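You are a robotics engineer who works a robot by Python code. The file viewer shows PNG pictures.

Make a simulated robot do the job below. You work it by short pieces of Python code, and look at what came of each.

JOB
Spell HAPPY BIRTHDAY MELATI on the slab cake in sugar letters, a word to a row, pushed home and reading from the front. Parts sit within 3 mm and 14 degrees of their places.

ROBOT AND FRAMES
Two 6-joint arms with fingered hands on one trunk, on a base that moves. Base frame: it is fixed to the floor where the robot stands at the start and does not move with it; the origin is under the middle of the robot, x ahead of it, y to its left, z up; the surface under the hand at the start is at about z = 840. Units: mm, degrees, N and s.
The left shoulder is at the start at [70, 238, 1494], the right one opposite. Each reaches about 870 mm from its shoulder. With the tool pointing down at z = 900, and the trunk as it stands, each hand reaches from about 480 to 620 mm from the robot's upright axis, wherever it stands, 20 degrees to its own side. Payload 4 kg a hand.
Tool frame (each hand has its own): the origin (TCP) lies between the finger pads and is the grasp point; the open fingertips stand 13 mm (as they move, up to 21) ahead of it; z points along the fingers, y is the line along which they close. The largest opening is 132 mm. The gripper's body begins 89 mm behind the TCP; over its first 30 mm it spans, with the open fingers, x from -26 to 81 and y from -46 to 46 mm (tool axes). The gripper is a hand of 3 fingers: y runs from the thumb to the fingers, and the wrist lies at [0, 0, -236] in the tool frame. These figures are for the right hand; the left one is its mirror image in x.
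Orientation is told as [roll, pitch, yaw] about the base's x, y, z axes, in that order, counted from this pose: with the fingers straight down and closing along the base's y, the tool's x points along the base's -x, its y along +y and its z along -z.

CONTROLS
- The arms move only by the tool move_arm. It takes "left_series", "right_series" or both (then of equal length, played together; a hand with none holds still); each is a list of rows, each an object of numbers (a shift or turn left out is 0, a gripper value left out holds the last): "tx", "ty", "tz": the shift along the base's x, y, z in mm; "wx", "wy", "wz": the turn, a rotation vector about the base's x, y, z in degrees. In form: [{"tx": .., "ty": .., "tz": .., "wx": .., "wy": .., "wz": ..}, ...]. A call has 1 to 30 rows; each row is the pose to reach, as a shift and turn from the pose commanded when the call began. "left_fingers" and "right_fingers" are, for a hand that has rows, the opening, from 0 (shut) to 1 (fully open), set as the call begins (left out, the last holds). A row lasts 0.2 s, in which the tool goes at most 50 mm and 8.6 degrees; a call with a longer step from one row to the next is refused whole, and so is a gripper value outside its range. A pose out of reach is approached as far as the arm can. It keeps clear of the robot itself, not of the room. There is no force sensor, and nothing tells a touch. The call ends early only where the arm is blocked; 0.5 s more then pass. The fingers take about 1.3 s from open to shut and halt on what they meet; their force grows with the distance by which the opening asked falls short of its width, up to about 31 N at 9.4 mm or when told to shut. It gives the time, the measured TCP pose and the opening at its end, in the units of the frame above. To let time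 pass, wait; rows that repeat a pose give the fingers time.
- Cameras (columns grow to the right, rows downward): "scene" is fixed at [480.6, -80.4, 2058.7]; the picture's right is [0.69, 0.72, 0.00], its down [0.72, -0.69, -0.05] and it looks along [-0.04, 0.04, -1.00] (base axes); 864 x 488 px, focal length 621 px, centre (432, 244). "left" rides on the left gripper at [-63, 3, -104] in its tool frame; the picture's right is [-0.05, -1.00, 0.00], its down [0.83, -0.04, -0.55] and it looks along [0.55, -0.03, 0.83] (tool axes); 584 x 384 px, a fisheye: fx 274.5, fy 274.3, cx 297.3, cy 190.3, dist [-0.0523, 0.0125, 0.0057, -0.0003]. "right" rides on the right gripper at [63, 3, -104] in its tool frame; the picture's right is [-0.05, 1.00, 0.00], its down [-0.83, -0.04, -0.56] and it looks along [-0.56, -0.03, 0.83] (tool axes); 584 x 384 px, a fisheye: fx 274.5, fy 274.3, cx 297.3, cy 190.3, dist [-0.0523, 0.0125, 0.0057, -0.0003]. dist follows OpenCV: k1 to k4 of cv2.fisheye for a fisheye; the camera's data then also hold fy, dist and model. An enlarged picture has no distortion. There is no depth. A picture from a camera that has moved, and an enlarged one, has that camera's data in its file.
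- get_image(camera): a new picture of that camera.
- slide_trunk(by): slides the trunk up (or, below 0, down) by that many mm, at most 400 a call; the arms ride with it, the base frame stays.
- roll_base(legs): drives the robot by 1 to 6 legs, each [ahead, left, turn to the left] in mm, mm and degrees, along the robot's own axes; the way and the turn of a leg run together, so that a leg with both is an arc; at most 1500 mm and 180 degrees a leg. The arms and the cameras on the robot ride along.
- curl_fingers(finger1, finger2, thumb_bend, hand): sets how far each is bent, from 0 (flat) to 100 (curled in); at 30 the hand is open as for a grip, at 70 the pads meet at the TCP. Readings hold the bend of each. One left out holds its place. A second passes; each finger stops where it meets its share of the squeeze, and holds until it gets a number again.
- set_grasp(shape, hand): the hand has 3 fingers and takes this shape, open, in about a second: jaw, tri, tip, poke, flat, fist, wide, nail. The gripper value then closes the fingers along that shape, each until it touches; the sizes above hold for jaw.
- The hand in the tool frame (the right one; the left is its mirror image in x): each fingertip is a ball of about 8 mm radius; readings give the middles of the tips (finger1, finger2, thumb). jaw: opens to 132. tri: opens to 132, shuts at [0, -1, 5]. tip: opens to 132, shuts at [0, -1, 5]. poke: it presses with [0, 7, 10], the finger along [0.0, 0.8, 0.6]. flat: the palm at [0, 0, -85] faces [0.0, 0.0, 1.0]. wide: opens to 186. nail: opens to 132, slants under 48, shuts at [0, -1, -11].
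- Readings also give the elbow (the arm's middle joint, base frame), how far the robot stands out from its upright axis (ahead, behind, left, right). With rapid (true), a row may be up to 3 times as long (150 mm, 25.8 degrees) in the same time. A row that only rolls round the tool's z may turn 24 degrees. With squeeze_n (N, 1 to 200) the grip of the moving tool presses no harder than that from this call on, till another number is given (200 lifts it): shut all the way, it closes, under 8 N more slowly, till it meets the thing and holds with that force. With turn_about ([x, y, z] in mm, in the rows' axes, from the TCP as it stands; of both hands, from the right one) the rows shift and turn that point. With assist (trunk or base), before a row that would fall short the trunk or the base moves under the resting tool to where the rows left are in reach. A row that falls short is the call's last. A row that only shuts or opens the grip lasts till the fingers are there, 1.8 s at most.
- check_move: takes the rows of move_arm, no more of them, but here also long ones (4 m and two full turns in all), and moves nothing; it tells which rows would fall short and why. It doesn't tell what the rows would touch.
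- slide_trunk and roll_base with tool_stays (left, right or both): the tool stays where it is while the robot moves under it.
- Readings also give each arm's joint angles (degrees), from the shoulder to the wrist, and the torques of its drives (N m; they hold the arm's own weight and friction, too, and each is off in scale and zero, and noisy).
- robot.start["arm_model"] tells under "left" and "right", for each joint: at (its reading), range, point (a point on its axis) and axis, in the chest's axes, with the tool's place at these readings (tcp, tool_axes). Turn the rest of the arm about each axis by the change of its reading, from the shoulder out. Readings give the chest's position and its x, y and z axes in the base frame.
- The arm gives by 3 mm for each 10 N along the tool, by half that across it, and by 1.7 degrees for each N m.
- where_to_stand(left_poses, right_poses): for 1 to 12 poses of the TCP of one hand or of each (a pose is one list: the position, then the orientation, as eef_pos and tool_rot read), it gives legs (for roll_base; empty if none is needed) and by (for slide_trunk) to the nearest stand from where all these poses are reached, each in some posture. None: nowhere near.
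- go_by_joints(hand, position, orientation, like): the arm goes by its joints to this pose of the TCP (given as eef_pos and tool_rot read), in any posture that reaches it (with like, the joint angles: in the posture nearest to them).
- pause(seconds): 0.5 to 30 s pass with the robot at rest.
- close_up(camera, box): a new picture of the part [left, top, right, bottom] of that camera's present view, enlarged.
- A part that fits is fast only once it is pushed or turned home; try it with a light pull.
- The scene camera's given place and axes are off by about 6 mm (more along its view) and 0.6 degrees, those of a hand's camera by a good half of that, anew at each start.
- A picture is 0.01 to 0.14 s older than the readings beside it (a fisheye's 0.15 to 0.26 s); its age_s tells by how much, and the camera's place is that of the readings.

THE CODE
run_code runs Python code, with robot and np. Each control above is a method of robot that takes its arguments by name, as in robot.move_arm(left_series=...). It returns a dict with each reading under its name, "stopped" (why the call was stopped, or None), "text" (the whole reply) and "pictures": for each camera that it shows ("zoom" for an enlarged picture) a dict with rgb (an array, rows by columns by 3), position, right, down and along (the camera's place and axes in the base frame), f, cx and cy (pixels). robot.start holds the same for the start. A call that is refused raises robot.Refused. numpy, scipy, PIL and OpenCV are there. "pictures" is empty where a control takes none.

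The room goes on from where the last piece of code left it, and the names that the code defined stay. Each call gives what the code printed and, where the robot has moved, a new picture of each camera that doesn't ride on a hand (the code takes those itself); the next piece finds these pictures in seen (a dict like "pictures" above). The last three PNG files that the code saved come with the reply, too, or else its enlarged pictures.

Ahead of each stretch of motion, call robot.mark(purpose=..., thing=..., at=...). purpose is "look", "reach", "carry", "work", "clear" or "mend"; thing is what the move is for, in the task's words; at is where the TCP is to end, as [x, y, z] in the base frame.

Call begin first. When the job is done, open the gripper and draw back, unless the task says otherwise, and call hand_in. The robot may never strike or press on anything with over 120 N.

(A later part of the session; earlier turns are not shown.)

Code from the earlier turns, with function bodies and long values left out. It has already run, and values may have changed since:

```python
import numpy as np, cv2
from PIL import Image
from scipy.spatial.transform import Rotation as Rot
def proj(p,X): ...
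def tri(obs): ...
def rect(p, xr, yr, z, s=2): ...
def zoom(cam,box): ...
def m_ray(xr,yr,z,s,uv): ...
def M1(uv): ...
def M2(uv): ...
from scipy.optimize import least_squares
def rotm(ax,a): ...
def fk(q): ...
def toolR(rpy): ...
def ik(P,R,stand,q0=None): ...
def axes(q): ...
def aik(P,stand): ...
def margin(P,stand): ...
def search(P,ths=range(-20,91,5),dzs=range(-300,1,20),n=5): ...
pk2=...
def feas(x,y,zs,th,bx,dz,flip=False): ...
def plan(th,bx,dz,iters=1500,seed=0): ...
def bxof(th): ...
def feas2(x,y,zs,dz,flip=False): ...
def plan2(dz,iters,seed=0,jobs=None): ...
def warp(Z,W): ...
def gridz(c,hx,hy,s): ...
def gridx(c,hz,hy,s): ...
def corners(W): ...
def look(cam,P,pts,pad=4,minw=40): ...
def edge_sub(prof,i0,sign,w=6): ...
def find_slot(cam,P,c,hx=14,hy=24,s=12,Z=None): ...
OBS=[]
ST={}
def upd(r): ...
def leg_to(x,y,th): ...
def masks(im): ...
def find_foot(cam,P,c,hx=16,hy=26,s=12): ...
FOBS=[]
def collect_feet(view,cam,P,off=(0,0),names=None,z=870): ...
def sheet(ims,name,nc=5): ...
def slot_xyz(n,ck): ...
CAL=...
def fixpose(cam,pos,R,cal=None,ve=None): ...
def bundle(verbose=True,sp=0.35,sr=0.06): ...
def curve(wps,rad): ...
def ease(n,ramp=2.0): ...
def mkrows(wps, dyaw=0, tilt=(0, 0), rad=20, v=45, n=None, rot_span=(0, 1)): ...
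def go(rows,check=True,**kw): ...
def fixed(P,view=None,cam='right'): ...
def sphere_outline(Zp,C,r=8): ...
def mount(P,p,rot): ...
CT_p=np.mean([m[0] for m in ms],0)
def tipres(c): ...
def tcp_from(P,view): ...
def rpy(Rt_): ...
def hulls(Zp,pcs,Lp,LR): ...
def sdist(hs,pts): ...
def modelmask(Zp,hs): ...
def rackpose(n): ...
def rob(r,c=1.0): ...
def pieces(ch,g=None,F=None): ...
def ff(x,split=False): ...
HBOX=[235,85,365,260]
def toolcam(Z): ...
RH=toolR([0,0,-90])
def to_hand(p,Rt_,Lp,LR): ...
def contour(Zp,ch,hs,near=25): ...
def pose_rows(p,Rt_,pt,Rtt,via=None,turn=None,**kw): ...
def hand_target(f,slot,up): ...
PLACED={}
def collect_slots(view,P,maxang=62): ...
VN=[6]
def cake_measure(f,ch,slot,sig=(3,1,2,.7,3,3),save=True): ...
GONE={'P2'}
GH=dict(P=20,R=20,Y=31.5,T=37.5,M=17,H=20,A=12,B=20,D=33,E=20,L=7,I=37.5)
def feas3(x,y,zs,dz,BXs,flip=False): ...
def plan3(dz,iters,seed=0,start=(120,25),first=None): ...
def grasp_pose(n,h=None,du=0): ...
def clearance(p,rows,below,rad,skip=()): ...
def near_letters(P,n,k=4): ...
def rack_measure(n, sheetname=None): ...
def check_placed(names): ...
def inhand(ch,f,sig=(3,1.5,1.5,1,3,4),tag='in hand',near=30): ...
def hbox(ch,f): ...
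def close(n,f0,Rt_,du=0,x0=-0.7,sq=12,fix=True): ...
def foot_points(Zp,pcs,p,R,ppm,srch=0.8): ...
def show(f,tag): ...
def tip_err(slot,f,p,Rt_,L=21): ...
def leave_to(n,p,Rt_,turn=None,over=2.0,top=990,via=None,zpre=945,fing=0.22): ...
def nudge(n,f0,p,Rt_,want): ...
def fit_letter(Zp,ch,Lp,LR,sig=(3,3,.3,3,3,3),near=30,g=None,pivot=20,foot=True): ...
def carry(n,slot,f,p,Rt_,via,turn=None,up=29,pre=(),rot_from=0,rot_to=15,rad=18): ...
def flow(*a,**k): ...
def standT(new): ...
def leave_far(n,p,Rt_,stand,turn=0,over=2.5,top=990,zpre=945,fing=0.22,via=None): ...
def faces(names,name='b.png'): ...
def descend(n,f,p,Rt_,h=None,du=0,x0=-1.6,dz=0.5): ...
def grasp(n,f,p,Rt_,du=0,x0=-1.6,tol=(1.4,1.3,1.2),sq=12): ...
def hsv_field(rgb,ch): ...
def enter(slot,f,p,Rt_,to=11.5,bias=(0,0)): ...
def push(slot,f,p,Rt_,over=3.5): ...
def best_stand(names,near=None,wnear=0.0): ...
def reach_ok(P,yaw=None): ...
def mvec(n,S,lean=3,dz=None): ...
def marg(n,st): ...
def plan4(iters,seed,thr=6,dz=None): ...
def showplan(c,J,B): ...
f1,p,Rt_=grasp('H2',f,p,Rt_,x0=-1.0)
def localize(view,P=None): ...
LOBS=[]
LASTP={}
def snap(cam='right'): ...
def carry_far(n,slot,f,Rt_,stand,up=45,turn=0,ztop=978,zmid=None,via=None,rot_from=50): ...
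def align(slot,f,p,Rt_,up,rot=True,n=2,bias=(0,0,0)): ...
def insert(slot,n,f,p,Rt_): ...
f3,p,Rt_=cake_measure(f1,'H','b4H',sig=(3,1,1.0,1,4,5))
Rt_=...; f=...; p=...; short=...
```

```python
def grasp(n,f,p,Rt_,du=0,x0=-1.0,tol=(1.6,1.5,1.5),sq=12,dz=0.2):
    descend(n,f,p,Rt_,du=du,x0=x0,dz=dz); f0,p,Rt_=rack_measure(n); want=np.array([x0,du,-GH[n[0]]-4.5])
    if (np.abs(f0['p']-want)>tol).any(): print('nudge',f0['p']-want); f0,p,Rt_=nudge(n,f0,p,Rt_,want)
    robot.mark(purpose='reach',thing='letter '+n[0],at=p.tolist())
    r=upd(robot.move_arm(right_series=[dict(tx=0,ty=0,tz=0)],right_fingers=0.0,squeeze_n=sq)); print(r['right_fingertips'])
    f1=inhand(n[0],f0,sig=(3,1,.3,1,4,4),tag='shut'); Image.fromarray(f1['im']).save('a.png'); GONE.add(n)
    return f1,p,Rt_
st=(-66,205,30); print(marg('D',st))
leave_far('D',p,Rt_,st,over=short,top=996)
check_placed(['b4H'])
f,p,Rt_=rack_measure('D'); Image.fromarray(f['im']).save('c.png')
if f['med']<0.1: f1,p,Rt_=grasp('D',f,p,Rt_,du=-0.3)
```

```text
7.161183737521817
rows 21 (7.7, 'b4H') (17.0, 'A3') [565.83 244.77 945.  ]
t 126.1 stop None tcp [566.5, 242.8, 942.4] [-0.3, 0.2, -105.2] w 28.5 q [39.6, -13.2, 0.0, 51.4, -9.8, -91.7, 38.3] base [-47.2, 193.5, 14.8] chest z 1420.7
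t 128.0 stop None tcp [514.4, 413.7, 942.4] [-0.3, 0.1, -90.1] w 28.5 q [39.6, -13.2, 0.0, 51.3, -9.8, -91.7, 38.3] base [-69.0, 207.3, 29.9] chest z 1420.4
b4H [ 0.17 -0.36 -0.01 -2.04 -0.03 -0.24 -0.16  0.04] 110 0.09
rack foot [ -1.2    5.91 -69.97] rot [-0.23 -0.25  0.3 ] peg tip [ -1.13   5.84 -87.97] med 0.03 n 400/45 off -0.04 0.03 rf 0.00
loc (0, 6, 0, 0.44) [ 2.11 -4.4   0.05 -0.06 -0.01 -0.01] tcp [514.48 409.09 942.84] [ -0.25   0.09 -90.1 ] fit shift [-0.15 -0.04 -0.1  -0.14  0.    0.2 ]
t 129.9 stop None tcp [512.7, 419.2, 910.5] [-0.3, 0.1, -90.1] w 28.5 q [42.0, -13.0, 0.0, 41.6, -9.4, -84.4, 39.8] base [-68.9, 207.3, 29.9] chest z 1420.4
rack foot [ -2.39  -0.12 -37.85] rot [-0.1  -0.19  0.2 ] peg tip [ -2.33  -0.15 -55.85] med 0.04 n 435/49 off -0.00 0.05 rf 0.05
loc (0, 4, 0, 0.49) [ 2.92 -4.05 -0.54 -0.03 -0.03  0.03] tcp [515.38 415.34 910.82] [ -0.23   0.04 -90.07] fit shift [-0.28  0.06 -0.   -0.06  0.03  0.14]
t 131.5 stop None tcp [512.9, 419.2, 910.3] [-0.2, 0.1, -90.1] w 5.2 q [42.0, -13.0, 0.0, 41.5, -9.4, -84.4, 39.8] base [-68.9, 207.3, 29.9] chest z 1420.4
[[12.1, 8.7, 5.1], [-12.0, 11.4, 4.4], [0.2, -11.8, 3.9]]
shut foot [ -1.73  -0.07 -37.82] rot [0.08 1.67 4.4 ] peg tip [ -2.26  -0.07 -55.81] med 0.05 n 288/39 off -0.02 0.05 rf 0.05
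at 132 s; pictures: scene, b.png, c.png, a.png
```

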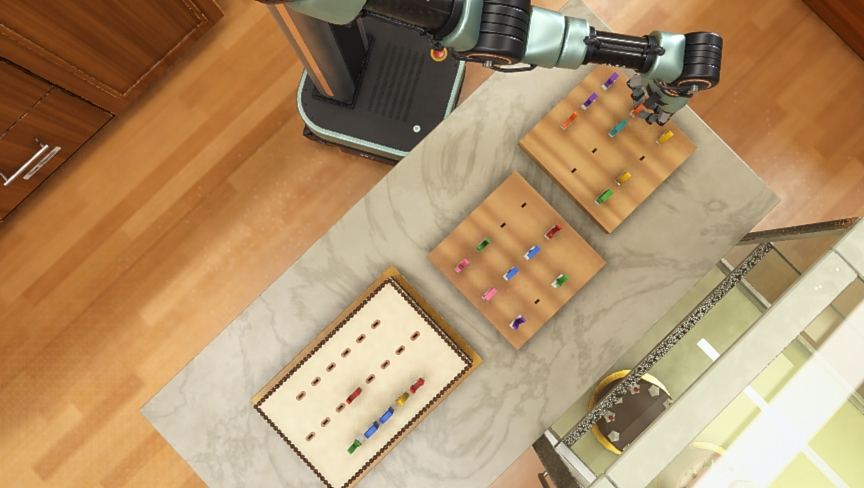

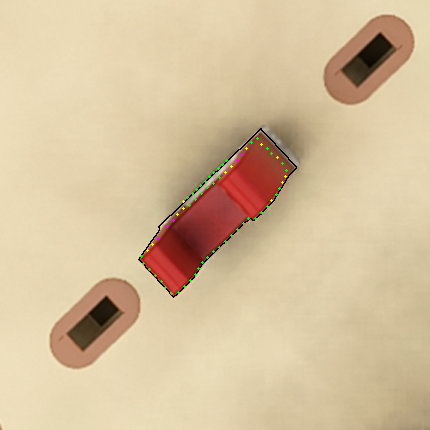

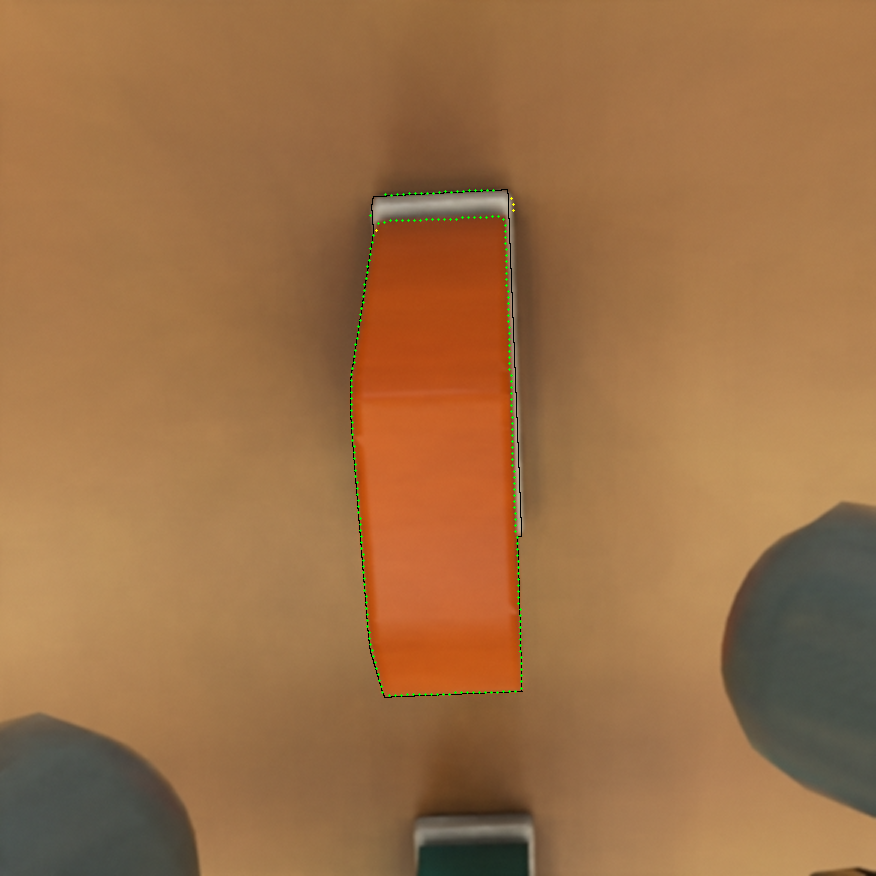

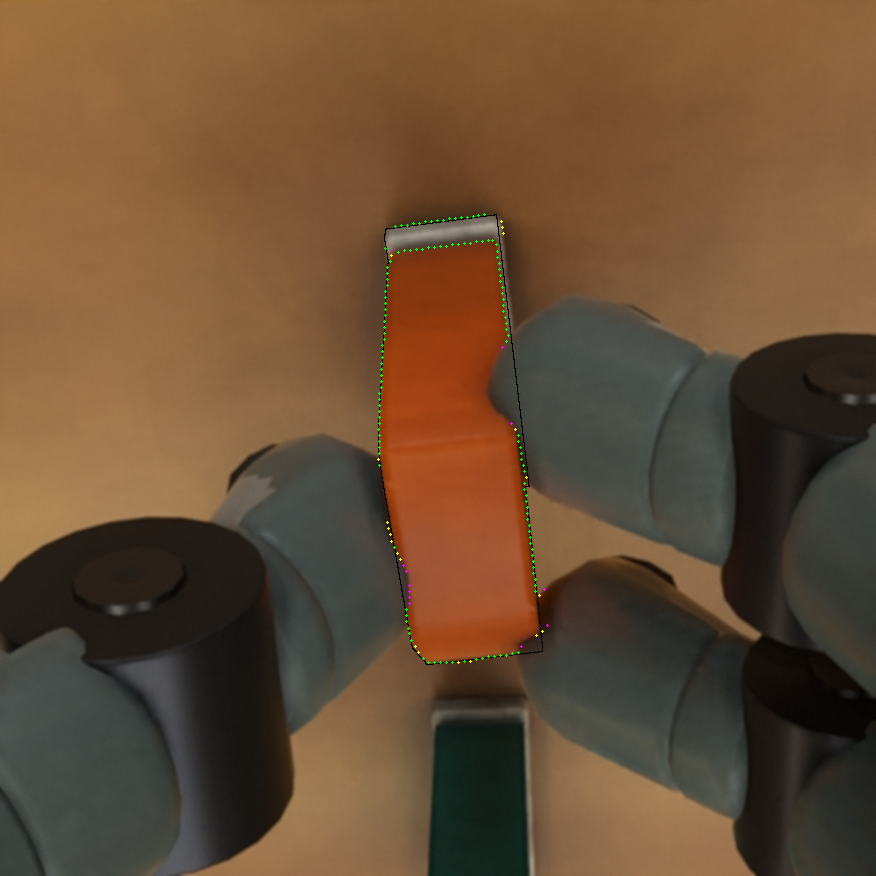

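```python
st=(-48,140,15); print([round(marg(n,st),1) for n in ('b5D','T2','b3T','M','m0M')])
carry_far('D','b5D',f1,Rt_,st,up=74,ztop=994,rot_from=45)
f3,p,Rt_=cake_measure(f1,'D','b5D',sig=(3,1,1.0,1,5,5)); Image.fromarray(f3['im']).save('b.png')
```

```text
[20.1, 21.8, 29.9, 17.4, 18.1]
rows 19 (17.7, 'E') (7.8, 'b4H') [ 619.03 -142.97 1025.59]
t 136.4 stop None tcp [618.9, -140.9, 1025.0] [1.7, -0.1, -80.0] w 3.2 q [7.5, 63.4, 0.0, 71.1, 62.3, -87.0, 3.1] base [-68.9, 207.3, 29.9] chest z 1420.8
t 138.3 stop None tcp [528.0, -374.2, 1024.6] [1.8, 0.2, -94.8] w 3.2 q [7.4, 63.6, 0.0, 70.9, 62.7, -86.9, 3.0] base [-47.6, 138.9, 15.0] chest z 1420.6
[[11.3, 5.8, 3.5], [-12.1, 7.7, 4.3], [-0.4, -8.1, 2.6]]
in hand foot [ -5.55  -1.87 -36.28] rot [0.4  7.86 6.14] peg tip [ -8.02  -1.88 -54.11] med 0.31 n 45/0 off 0.03 0.00 rf 0.00
loc (6, 0, 0, 0.26) tcp [ 527.15 -373.46 1024.17] [  1.7    0.21 -94.88] | foot-slot [-3.88  0.64 74.01] tip-slot [-6.01  0.89 54.13] rot [0.77 6.11 1.52]
at 138 s; pictures: scene, a.png, b.png
```

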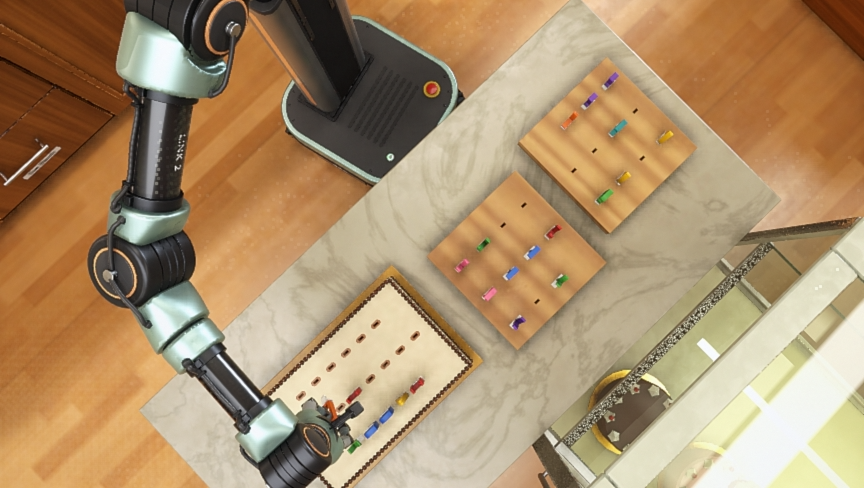

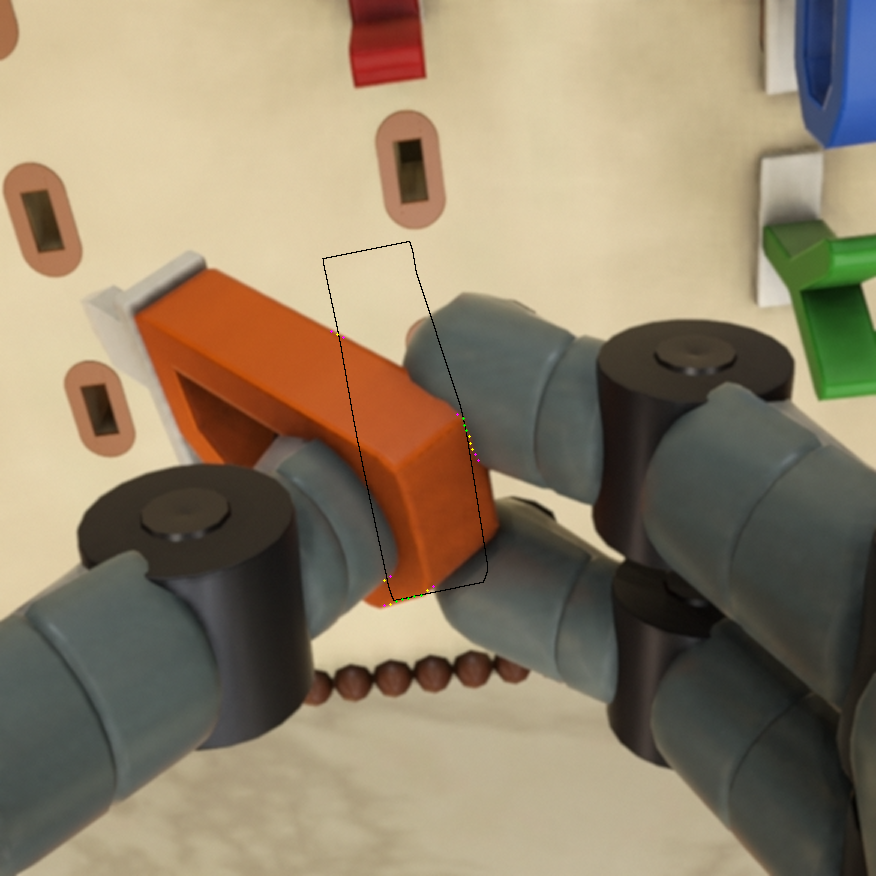

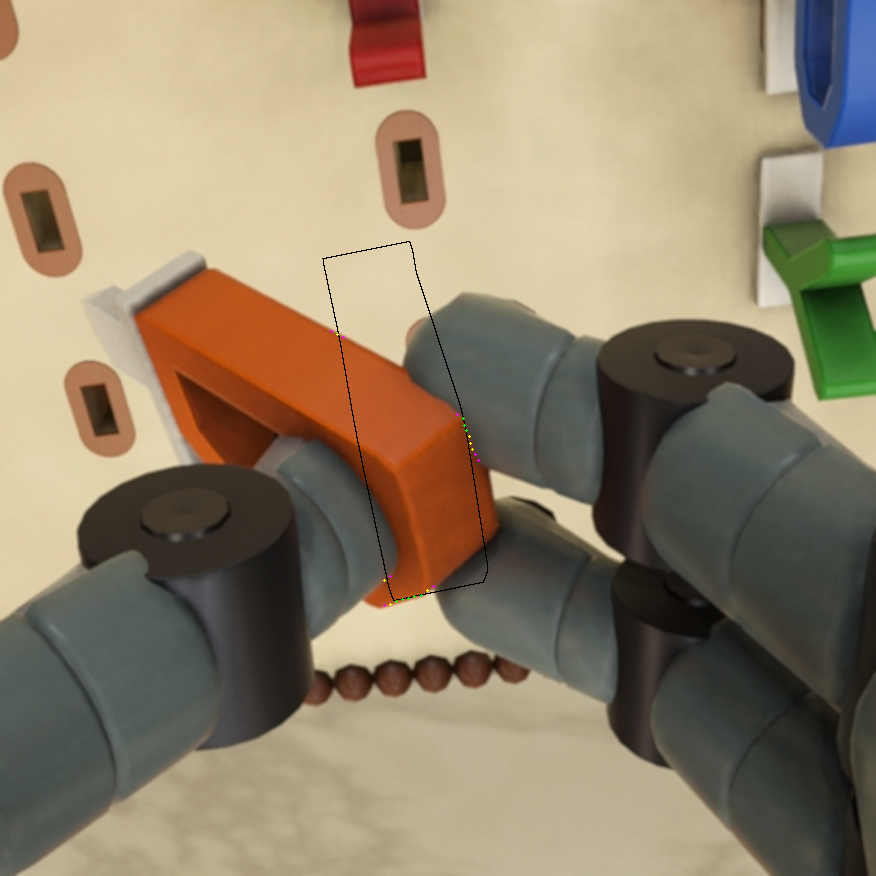

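```python
Z=toolcam(zoom('right',[225,95,350,230])); best=None
for ang in (30,40,50):
    for yaw in (0,12):
        R=rotm([0,0,1],yaw)@rotm([0,1,0],ang); Lp=np.array([-2,0,-5.])-R@[0,0,33]
        try: g=fit_letter(Z,'D',Lp,R,sig=(6,4,4,6,10,10),pivot=30)
        except Exception as e: print(e); continue
        show(g,f'{ang} {yaw}')
        if best is None or g['n']/(g['med']+.05)>best['n']/(best['med']+.05): best=g
g=best; im=g['im'].copy()
for L,col in((10,(255,0,0)),(15,(0,0,255)),(20,(255,0,255))):
    q=proj(Z,np.array([(x,y,-2.5-L) for x,y in((-2,-5),(2,-5),(2,5),(-2,5))])@g['R'].T+g['p'])*1.5; cv2.polylines(im,[q.astype(np.int32)],True,col,1)
Image.fromarray(im).save('a.png')
Zp=zoom('right',[225,115,275,165]); Image.fromarray(Zp['rgb']).save('b.png')
S=snap('scene'); Zs=look('scene',S,[ST['p']-[30,0,30]],minw=70); Image.fromarray(Zs['rgb']).save('c.png')
```

```text
30 0 foot [-25.13   3.15 -23.17] rot [ 8.8  41.14 15.88] peg tip [-37.13   3.93 -36.56] med 0.13 n 279/37 off 0.04 -0.04 rf -0.09
30 12 foot [-22.95  -0.09 -27.35] rot [ 5.98 37.87 18.21] peg tip [-34.08  -0.18 -41.5 ] med 0.08 n 195/33 off 0.03 -0.03 rf -0.16
40 0 foot [-26.14   2.83 -24.21] rot [10.27 43.78 11.68] peg tip [-38.75   4.39 -36.96] med 0.10 n 272/74 off -0.05 -0.03 rf -0.01
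40 12 foot [-26.14   2.84 -24.19] rot [10.26 43.78 11.73] peg tip [-38.74   4.39 -36.94] med 0.10 n 273/76 off -0.06 -0.04 rf -0.12
50 0 foot [-26.16   2.83 -24.23] rot [10.31 43.85 11.61] peg tip [-38.78   4.4  -36.97] med 0.10 n 273/75 off -0.06 -0.04 rf -0.01
50 12 foot [-26.14   2.83 -24.2 ] rot [10.28 43.8  11.7 ] peg tip [-38.75   4.39 -36.95] med 0.10 n 273/74 off -0.06 -0.04 rf -0.03
at 138 s; pictures: a.png, b.png, c.png
```

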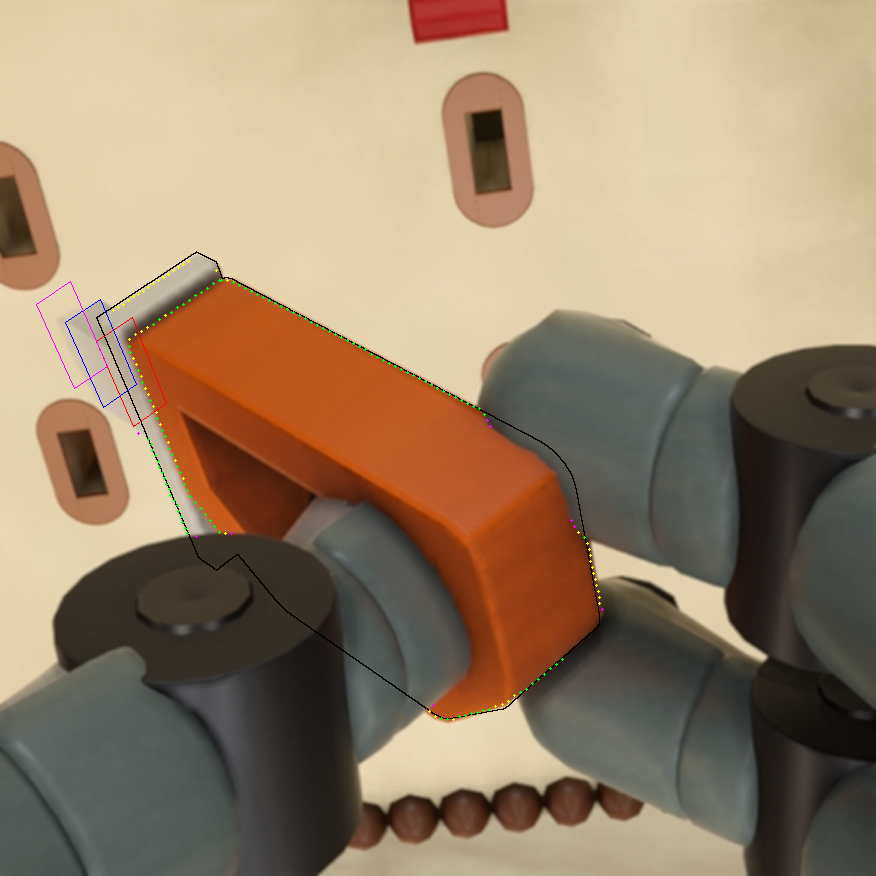

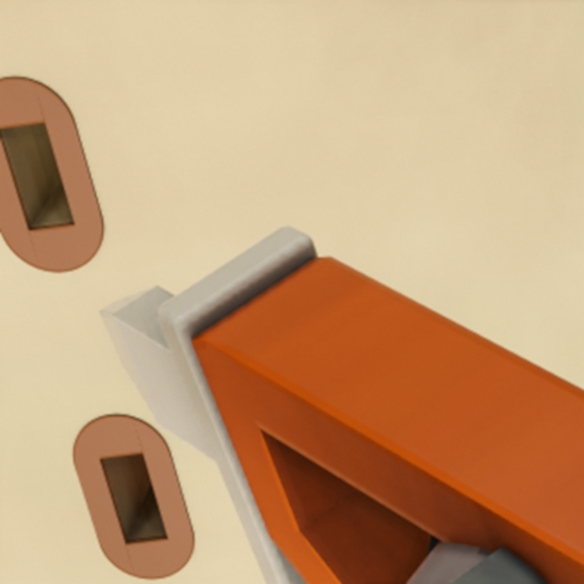

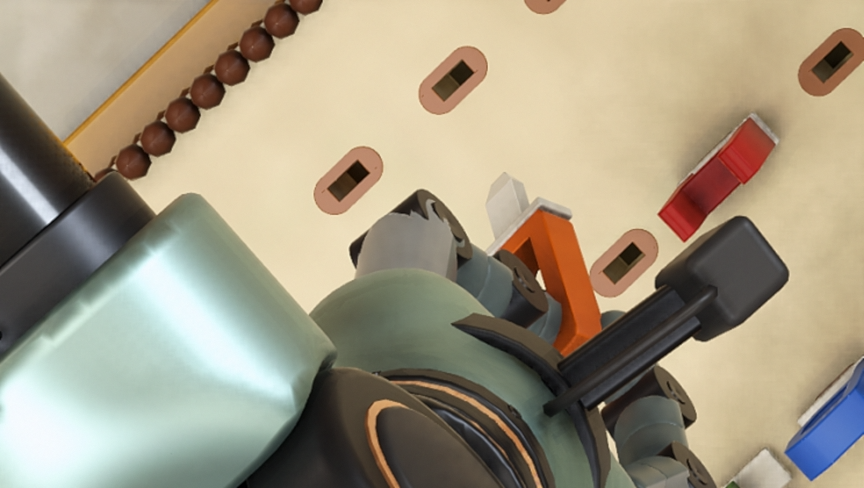

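```python
fD=g
pt,Rtt=hand_target(fD,'b5D',70); print(pt,rpy(Rtt))
def rows_rot(p,Rt_,pt,Rtt,n):
    rv=Rot.from_matrix(Rtt@Rt_.T).as_rotvec(degrees=True); u,_=ease(n,2.0); d=pt-p
    return [dict(tx=float(d[0]*s),ty=float(d[1]*s),tz=float(d[2]*s),wx=float(rv[0]*s),wy=float(rv[1]*s),wz=float(rv[2]*s)) for s in u]
rows=rows_rot(p,Rt_,pt,Rtt,9); last=dict(rows[-1]); ext=[]
for dz in (-25,-50,-76): e=dict(last); e['tz']+=dz; ext.append(e)
print(robot.check_move(right_series=rows+ext)['text'])
def finger_pts(op):
    # centre lines (tool frame) and radii, for tips at +-op
    k=(op-10)/13.5; out=[]
    for x,s in((12,1),(-12,1),(0,-1)):
        J=[(x,s*op,4.7),(x,s*(25+10*k),-16),(x,s*(42+7*k),-44),(x,s*36,-95)]
        for a,b,r in zip(J[:-1],J[1:],(8,10,11)): out+=[(*(np.array(a)+(np.array(b)-a)*t),r) for t in np.linspace(0,1,7)]
    return np.array(out)
def hand_gap(pt,Rtt,op,skip=()):
    F=finger_pts(op); W=F[:,:3]@Rtt.T+pt; out={'cake':round(float((W[:,2]-F[:,3]).min()-910.5),1)}
    for n in PLACED:
        if n in skip: continue
        c=slot_xyz(n,CAL['ck']); d=np.linalg.norm(np.maximum(np.abs(W-c-[0,0,22])-[5,13.2,22],0),axis=1)-F[:,3]
        if d.min()<20: out[n]=round(float(d.min()),1)
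    return out
pe,_=hand_target(fD,'b5D',-1); print(pe,hand_gap(pe,Rtt,8),hand_gap(pe,Rtt,24))
print(ik(pe,Rtt,(*ST['base'],-70),ST['r']['right_joint angles']))
```

```text
[ 527.65 -375.51 1019.47] [  44.74   -5.02 -104.56]
right hand would fall short: row 4, 5, 6, 7, 8, 9, 10, 11, 12 (row 4: the arm can't take that pose from this posture; short by 1.0 mm and 5.0 degrees; another posture of the arm reaches the last pose; with assist the robot looks for a place from which the rows are in reach)
right fingertips at the last pose, as now bent (base frame): [[538.0, -366.0, 945.0], [534.0, -390.0, 949.0], [525.0, -376.0, 937.0]]
[ 527.65 -375.51  948.47] {'cake': 21.0, 'b4H': 8.2} {'cake': 9.8, 'b4H': 16.0}
(array([-33.74,  66.72,   0.  ,  91.48,   9.86, -30.33,  72.18]), np.float64(3.5420934156931576e-13))
at 138 s; pictures: scene
```

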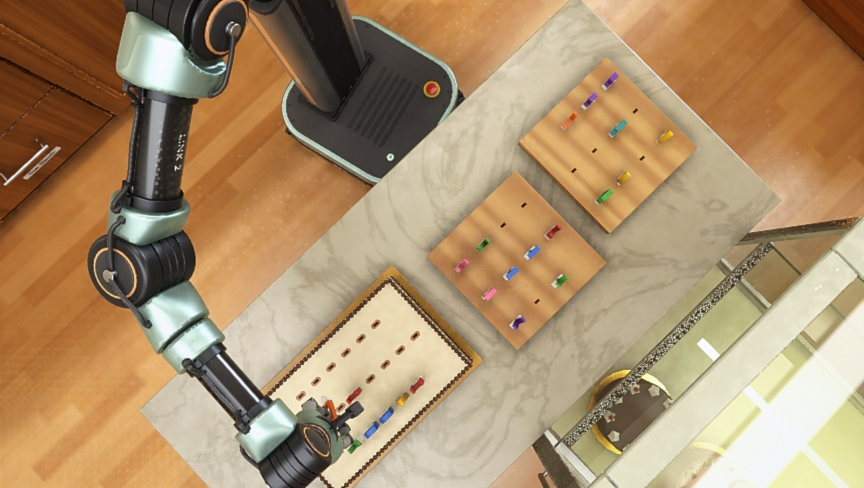

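```python
def wr(P,R): return P-236*R[:,2]-[0,0,236]
rv=Rot.from_matrix(Rtt@Rt_.T).as_rotvec()
def scan(stand,dz):
    W=[wr(p+(pt-p)*s,Rot.from_rotvec(rv*s).as_matrix()@Rt_) for s in np.linspace(0,1,6)]+[wr(pt-[0,0,z],Rtt) for z in (35,75)]
    k=aik(W,(*stand,dz)); print(stand,dz,'sa',k['sa'],'pit',k['pit'].round(),'d',k['d'].round())
scan(ST['base'],-70); scan(ST['base'],-10); scan((-48,40,15),-70); scan((-48,60,10),-70); scan((-48,20,10),-70); scan((-48,139,0),-70); scan((-120,139,10),-70)
for st in ((-48,40,15),(-48,60,10),(-48,20,10)):
    q=None; q0=[20,40,0,80,45,-90,0]
    for s in np.linspace(0,1,5):
        q0,e=ik(p+(pt-p)*s,Rot.from_rotvec(rv*s).as_matrix()@Rt_,(*st,-70),q0); print(st,q0.round(),round(e,1))
    print(ik(pe,Rtt,(*st,-70),q0)[0].round(),[round(marg(n,st),1) for n in ('T2','T1','b3T','M','m0M','R','b2R','m4T')])
```

```text
[-47.6 138.9  15. ] -70 sa [0.89 0.96 1.03 1.08 1.11 1.11 1.02 0.91] pit [  8. -10. -31. -36. -42. -48. -52. -33.] d [555. 524. 497. 474. 456. 446. 465. 489.]
[-47.6 138.9  15. ] -10 sa [0.82 0.88 0.93 0.96 0.97 0.95 0.86 0.77] pit [ 11.  -3. -16. -28. -35. -37. -29. -22.] d [575. 546. 521. 501. 487. 480. 502. 529.]
(-48, 40, 15) -70 sa [0.83 0.89 0.95 0.99 1.01 0.98 0.88 0.77] pit [  8.  -3. -15. -29. -39. -37. -29. -24.] d [508. 477. 449. 426. 409. 400. 421. 448.]
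(-48, 60, 10) -70 sa [0.71 0.77 0.82 0.86 0.87 0.86 0.77 0.68] pit [ 20.  10.   1.  -8. -15. -20. -18. -16.] d [528. 497. 468. 445. 427. 417. 437. 463.]
(-48, 20, 10) -70 sa [0.65 0.7  0.74 0.77 0.78 0.75 0.67 0.59] pit [ 20.  11.   3.  -4. -10. -15. -15. -14.] d [513. 482. 453. 430. 413. 403. 425. 451.]
(-48, 139, 0) -70 sa [0.53 0.58 0.62 0.66 0.68 0.69 0.64 0.58] pit [40. 31. 22. 14.  6. -0.  0.  1.] d [590. 558. 529. 505. 486. 473. 491. 514.]
(-120, 139, 10) -70 sa [0.64 0.69 0.74 0.78 0.8  0.81 0.76 0.69] pit [49. 34. 22. 12.  4. -3. -1.  1.] d [624. 592. 563. 538. 518. 504. 522. 543.]
(-48, 40, 15) [  8.  56.   0.  85.  55. -94.  16.] 0.0
(-48, 40, 15) [ -6.  65.   0.  96.  57. -77.  28.] 0.0
(-48, 40, 15) [-21.  77.   0. 105.  52. -58.  47.] 0.0
(-48, 40, 15) [-38.  90.   0. 110.  32. -45.  79.] 1.2
(-48, 40, 15) [-37.  79.   0. 113.  10. -50.  86.] 0.0
[-25.  51.   0. 102.   5. -47.  60.] [13.7, 29.1, 39.3, 19.7, 25.6, 20.3, 34.4, -17.9]
(-48, 60, 10) [  20.   45.    0.   79.   43. -100.    7.] 0.0
(-48, 60, 10) [  8.  51.   0.  91.  46. -87.  17.] 0.0
(-48, 60, 10) [ -3.  57.   0. 100.  43. -73.  28.] 0.0
(-48, 60, 10) [-13.  61.   0. 106.  33. -61.  42.] 0.0
(-48, 60, 10) [-20.  59.   0. 109.  15. -53.  56.] 0.0
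[-16.  44.   0.  99.   8. -47.  45.] [0.7, 21.1, 28.0, 6.5, 12.6, 10.5, 25.0, 24.0]
(-48, 20, 10) [  20.   40.    0.   84.   39. -103.   11.] 0.0
(-48, 20, 10) [ 10.  45.   0.  95.  40. -92.  19.] 0.0
(-48, 20, 10) [ -0.  49.   0. 103.  36. -80.  29.] 0.0
(-48, 20, 10) [ -9.  51.   0. 109.  26. -69.  39.] 0.0
(-48, 20, 10) [-15.  48.   0. 112.  10. -61.  49.] 0.0
[-14.  37.   0. 102.   3. -52.  42.] [-7.7, 5.8, 14.8, -22.0, -3.0, 18.0, 14.0, 42.7]
at 138 s; pictures: none, as the robot has not moved
```

```python
st=(-46,62,11); scan(st,-70); print([round(marg(n,st),1) for n in ('T2','T1','b3T','M','m0M','R','b2R','m4T')])
robot.mark(purpose='mend',thing='letter D',at=pe.tolist())
r=upd(robot.roll_base(legs=[leg_to(*st)],tool_stays='right')); print(r['right_fingertips'])
Z=toolcam(zoom('right',[225,95,350,230])); fD=fit_letter(Z,'D',fD['p'],fD['R'],sig=(4,3,3,4,8,8),pivot=30); show(fD,'D'); Image.fromarray(fD['im']).save('b.png')
```

```text
(-46, 62, 11) -70 sa [0.74 0.8  0.86 0.9  0.92 0.9  0.81 0.72] pit [ 17.   7.  -3. -12. -20. -24. -21. -18.] d [525. 493. 465. 442. 424. 414. 435. 461.]
[3.3, 21.2, 31.7, 8.5, 17.0, 11.3, 28.3, 11.8]
t 140.8 stop None tcp [528.7, -372.8, 1026.0] [1.6, 0.2, -94.7] w 3.2 q [16.7, 48.4, 0.0, 80.9, 46.7, -98.8, 8.9] base [-42.4, 62.8, 11.2] chest z 1420.8
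[[11.3, 5.8, 3.5], [-12.1, 7.7, 4.3], [-0.4, -8.1, 2.6]]
D foot [-26.42   3.09 -23.62] rot [10.72 44.26 12.36] peg tip [-39.15   4.68 -36.25] med 0.09 n 280/77 off -0.06 -0.03 rf -0.17
at 141 s; pictures: scene, b.png
```

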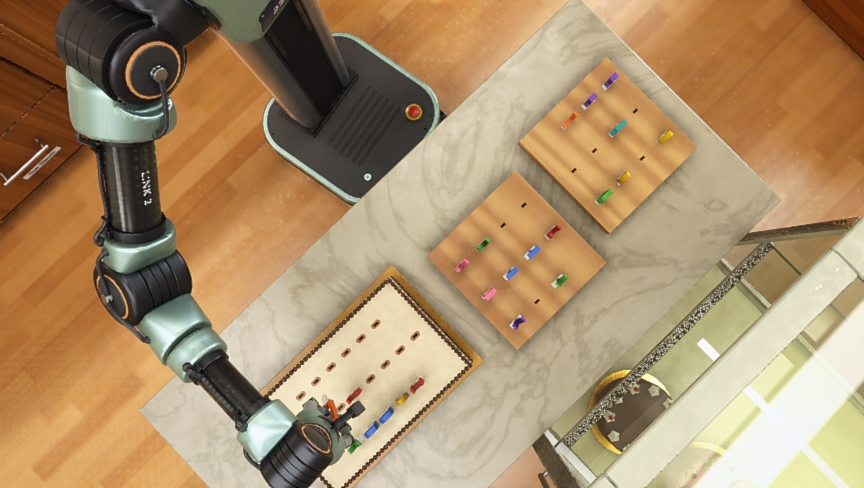

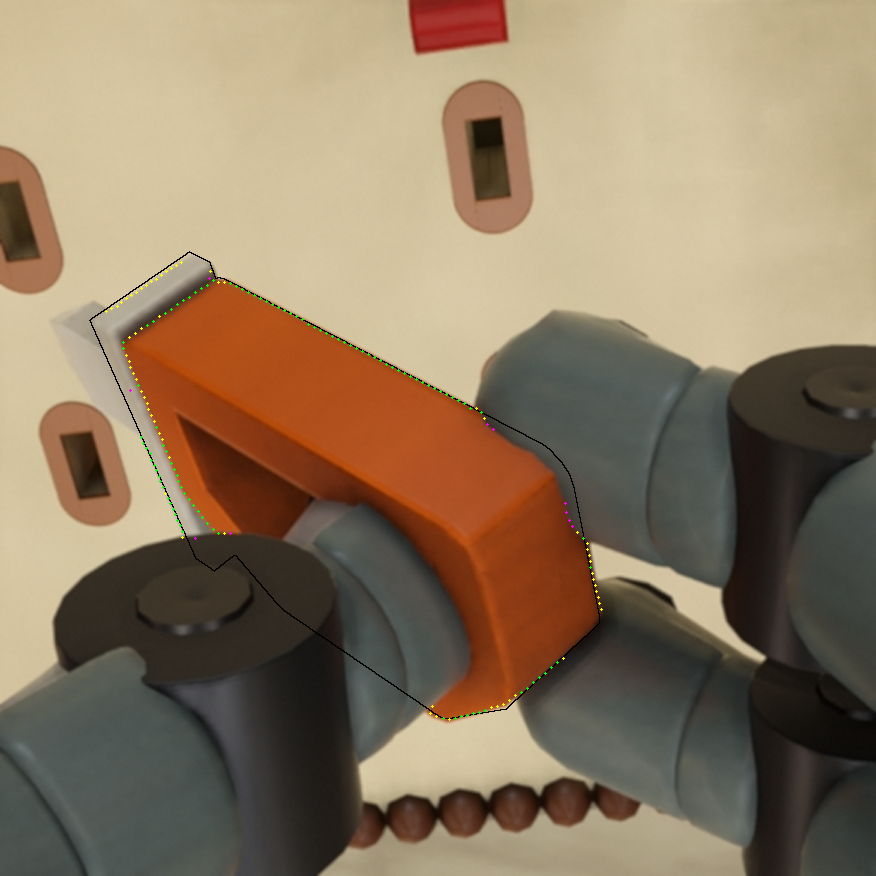

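```python
pc=ST['p'].copy(); Rc=toolR(ST['rot']); pt,Rtt=hand_target(fD,'b5D',44)
rv=Rot.from_matrix(Rtt@Rc.T).as_rotvec(degrees=True); u,_=ease(9,2.0); d=pt-pc
rows=[dict(tx=float(d[0]*s),ty=float(d[1]*s),tz=float(d[2]*s*s),wx=float(rv[0]*s),wy=float(rv[1]*s),wz=float(rv[2]*s)) for s in u]
robot.mark(purpose='mend',thing='letter D',at=pe.tolist())
r=go(rows); print(r['right_fingertips'],r['right_elbow'])
HBOX0=list(HBOX); HBOX=[222,95,347,230]
def cake_measure(f,ch,slot,sig=(3,1,2,.7,3,3),save=True,pivot=20):
    VN[0]+=1; view=f'R{VN[0]:03d}'; P=snap(); collect_slots(view,P); q=localize(view)
    p,Rt_=tcp_from(P,view); g=fit_letter(toolcam(zoom('right',HBOX)),ch,f['p'],f['R'],sig=sig,pivot=pivot); show(g,'in hand')
    A=Rt_@RH.T; Lp=p+A@g['p']; LR=A@g['R']; s0=slot_xyz(slot,CAL['ck'])
    print('loc',q,'tcp',p,rpy(Rt_),'| foot-slot',Lp+LR@[0,0,-3]-s0,'tip-slot',Lp+LR@[0,0,-23]-s0,'rot',Rot.from_matrix(rotm([0,0,1],-CAL['ck'][3])@LR).as_rotvec(degrees=True))
    if save: Image.fromarray(g['im']).save('a.png')
    return g,p,Rt_
f3,p,Rt_=cake_measure(fD,'D','b5D',sig=(3,2,2,3,5,5),pivot=30)
Image.fromarray(LASTP['P']['rgb']).resize((1168,768),Image.LANCZOS).save('b.png')
S=fixed(snap('scene'),None,'scene'); A=Rt_@RH.T; Lp=p+A@f3['p']; LR=A@f3['R']
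Zs=fixed(look('scene',S,[Lp+[0,0,15]],minw=60),None,'scene'); gs=fit_letter(Zs,'D',Lp,LR,sig=(2,2,.3,1,1,2),near=20); print(gs['x'],gs['n'],gs['nf']); Image.fromarray(gs['im']).save('c.png')
```

```text
t 143.5 stop None tcp [527.4, -376.6, 993.4] [45.3, -5.1, -105.4] w 3.2 q [-22.3, 56.6, 0.0, 106.8, 10.6, -50.5, 58.2] base [-42.4, 62.8, 11.2] chest z 1420.3
[[12.3, 4.9, 4.0], [-11.6, 6.9, 4.1], [-0.4, -8.1, 2.6]] [85.7, -430.1, 1246.1]
in hand foot [-26.7    3.11 -22.98] rot [10.28 43.54 15.84] peg tip [-39.29   4.2  -35.8 ] med 0.07 n 281/96 off 0.06 -0.08 rf -0.06
loc (7, 0, 0, 0.35) tcp [ 527.19 -374.94  994.49] [  45.28   -5.21 -105.5 ] | foot-slot [-1.29  0.94 45.47] tip-slot [-1.19  0.28 25.49] rot [-1.9  -0.26  2.92]
[ 0.48 -0.42  0.   -0.1   0.24 -0.03 -0.04  0.03] 60 16
at 144 s; pictures: scene, a.png, b.png, c.png
```

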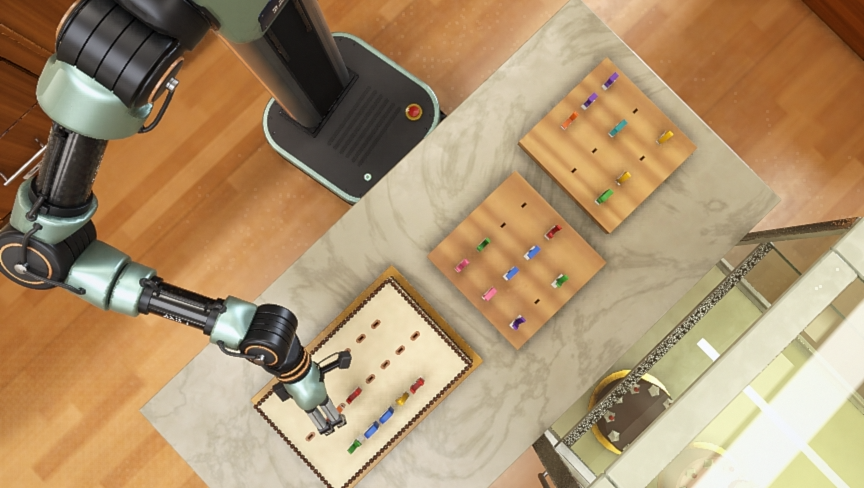

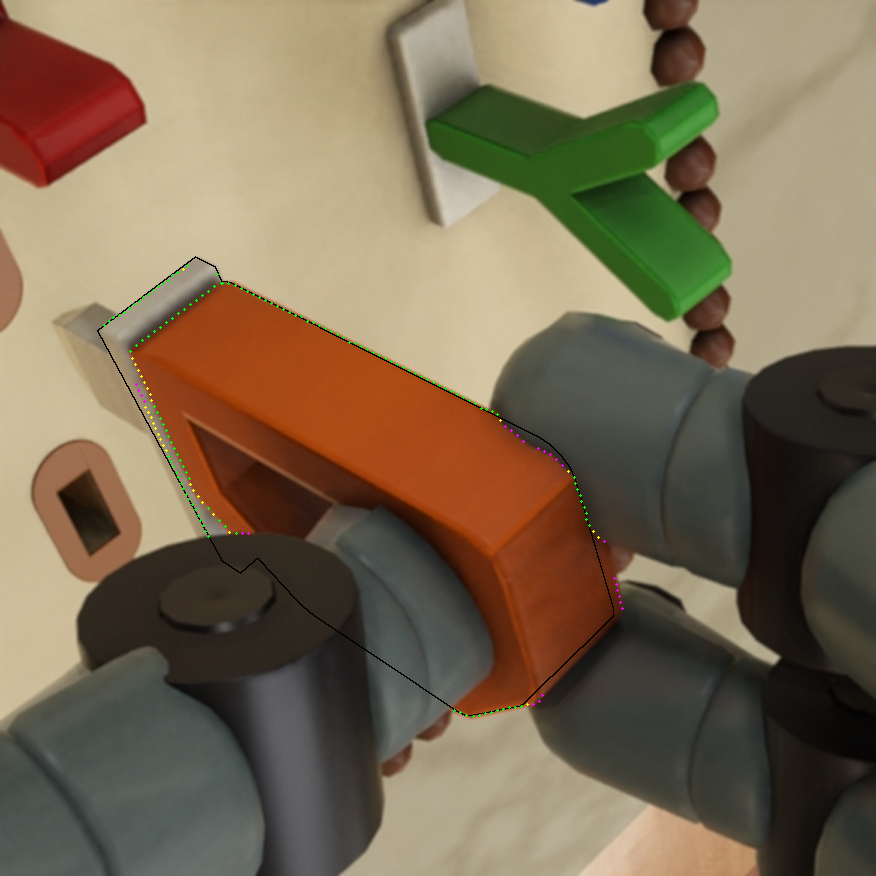

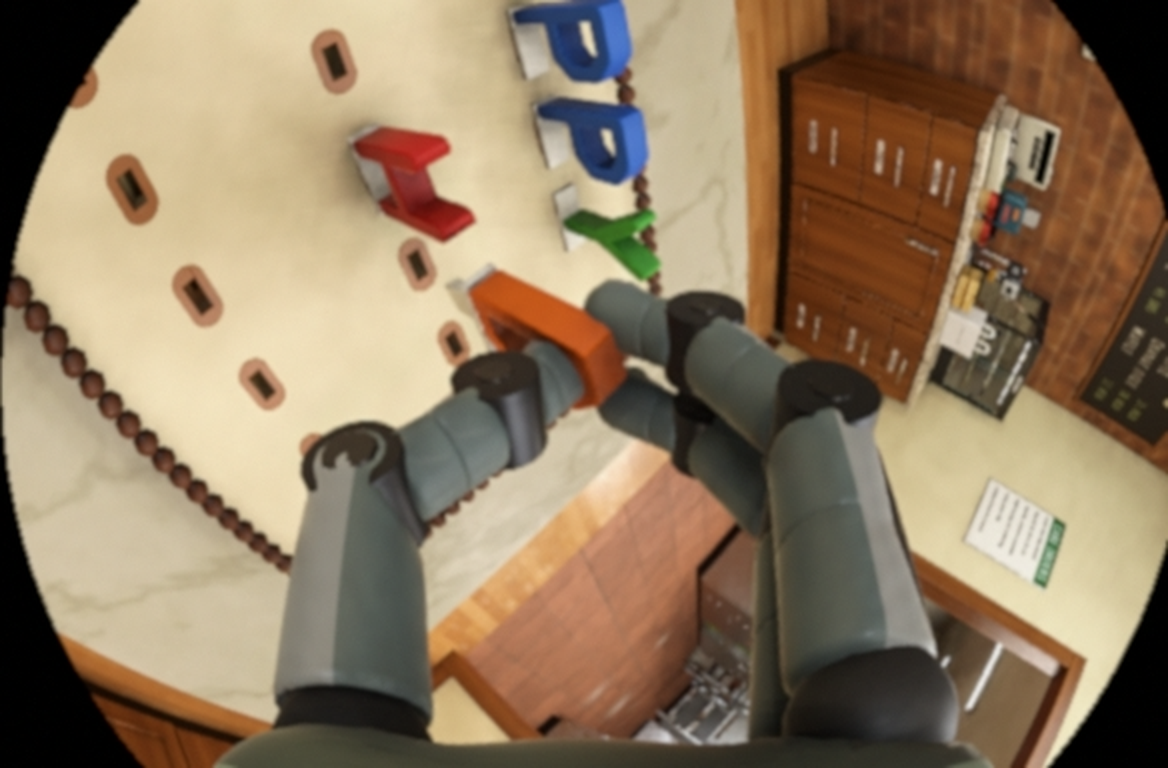

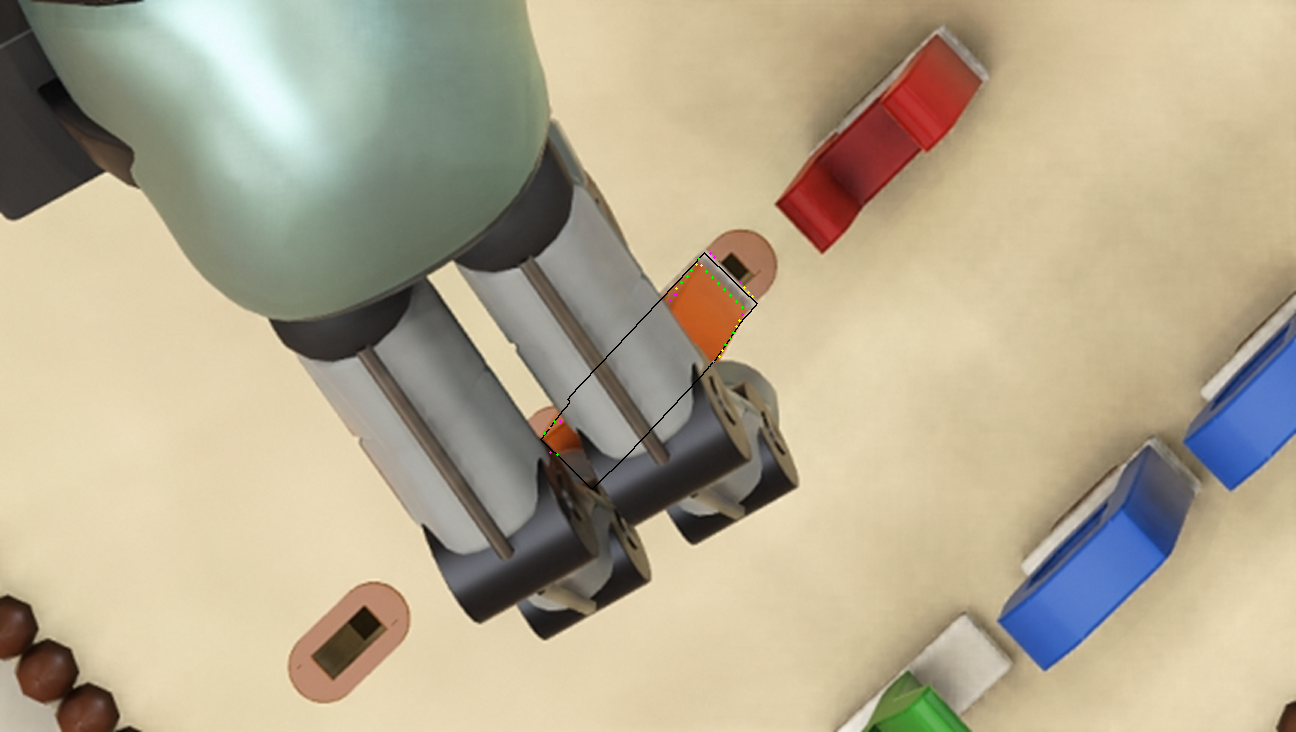

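```python
def scene_check(f,ch,p,Rt_):
    S=fixed(snap('scene'),None,'scene'); A=Rt_@RH.T; Lp=p+A@f['p']; LR=A@f['R']
    Zs=fixed(look('scene',S,[Lp+[0,0,15]],minw=60),None,'scene'); gs=fit_letter(Zs,ch,Lp,LR,sig=(2,2,.3,1,1,2),near=20); print('scene says',gs['x'][:6],gs['n'],gs['nf']); Image.fromarray(gs['im']).save('c.png'); return gs['x'][:2]
align('b5D',f3,p,Rt_,24,rot=True,bias=(-0.3,0.3,-0.5))
f4,p,Rt_=cake_measure(f3,'D','b5D',sig=(2,1,1,2,3,3),pivot=30); sc=scene_check(f4,'D',p,Rt_)
```

```text
t 144.8 stop None tcp [528.6, -380.3, 971.6] [44.5, -3.4, -108.2] w 3.2 q [-19.3, 50.6, 0.0, 103.0, 9.4, -50.3, 55.7] base [-42.4, 62.8, 11.2] chest z 1420.3
[[12.3, 4.9, 4.0], [-11.6, 6.9, 4.1], [-0.4, -8.1, 2.6]]
in hand foot [-26.66   3.13 -22.8 ] rot [10.25 43.61 16.05] peg tip [-39.27   4.18 -35.61] med 0.06 n 284/79 off 0.03 -0.06 rf -0.08
loc (5, 0, 0, 0.34) tcp [ 528.75 -377.36  972.69] [  44.49   -3.47 -108.3 ] | foot-slot [ 0.08 -0.03 23.88] tip-slot [ 0.04 -0.06  3.88] rot [-0.09  0.09  0.23]
scene says [ 0.08 -0.38  0.   -0.15 -0.17 -0.18] 53 0
at 145 s; pictures: scene, a.png, c.png
```

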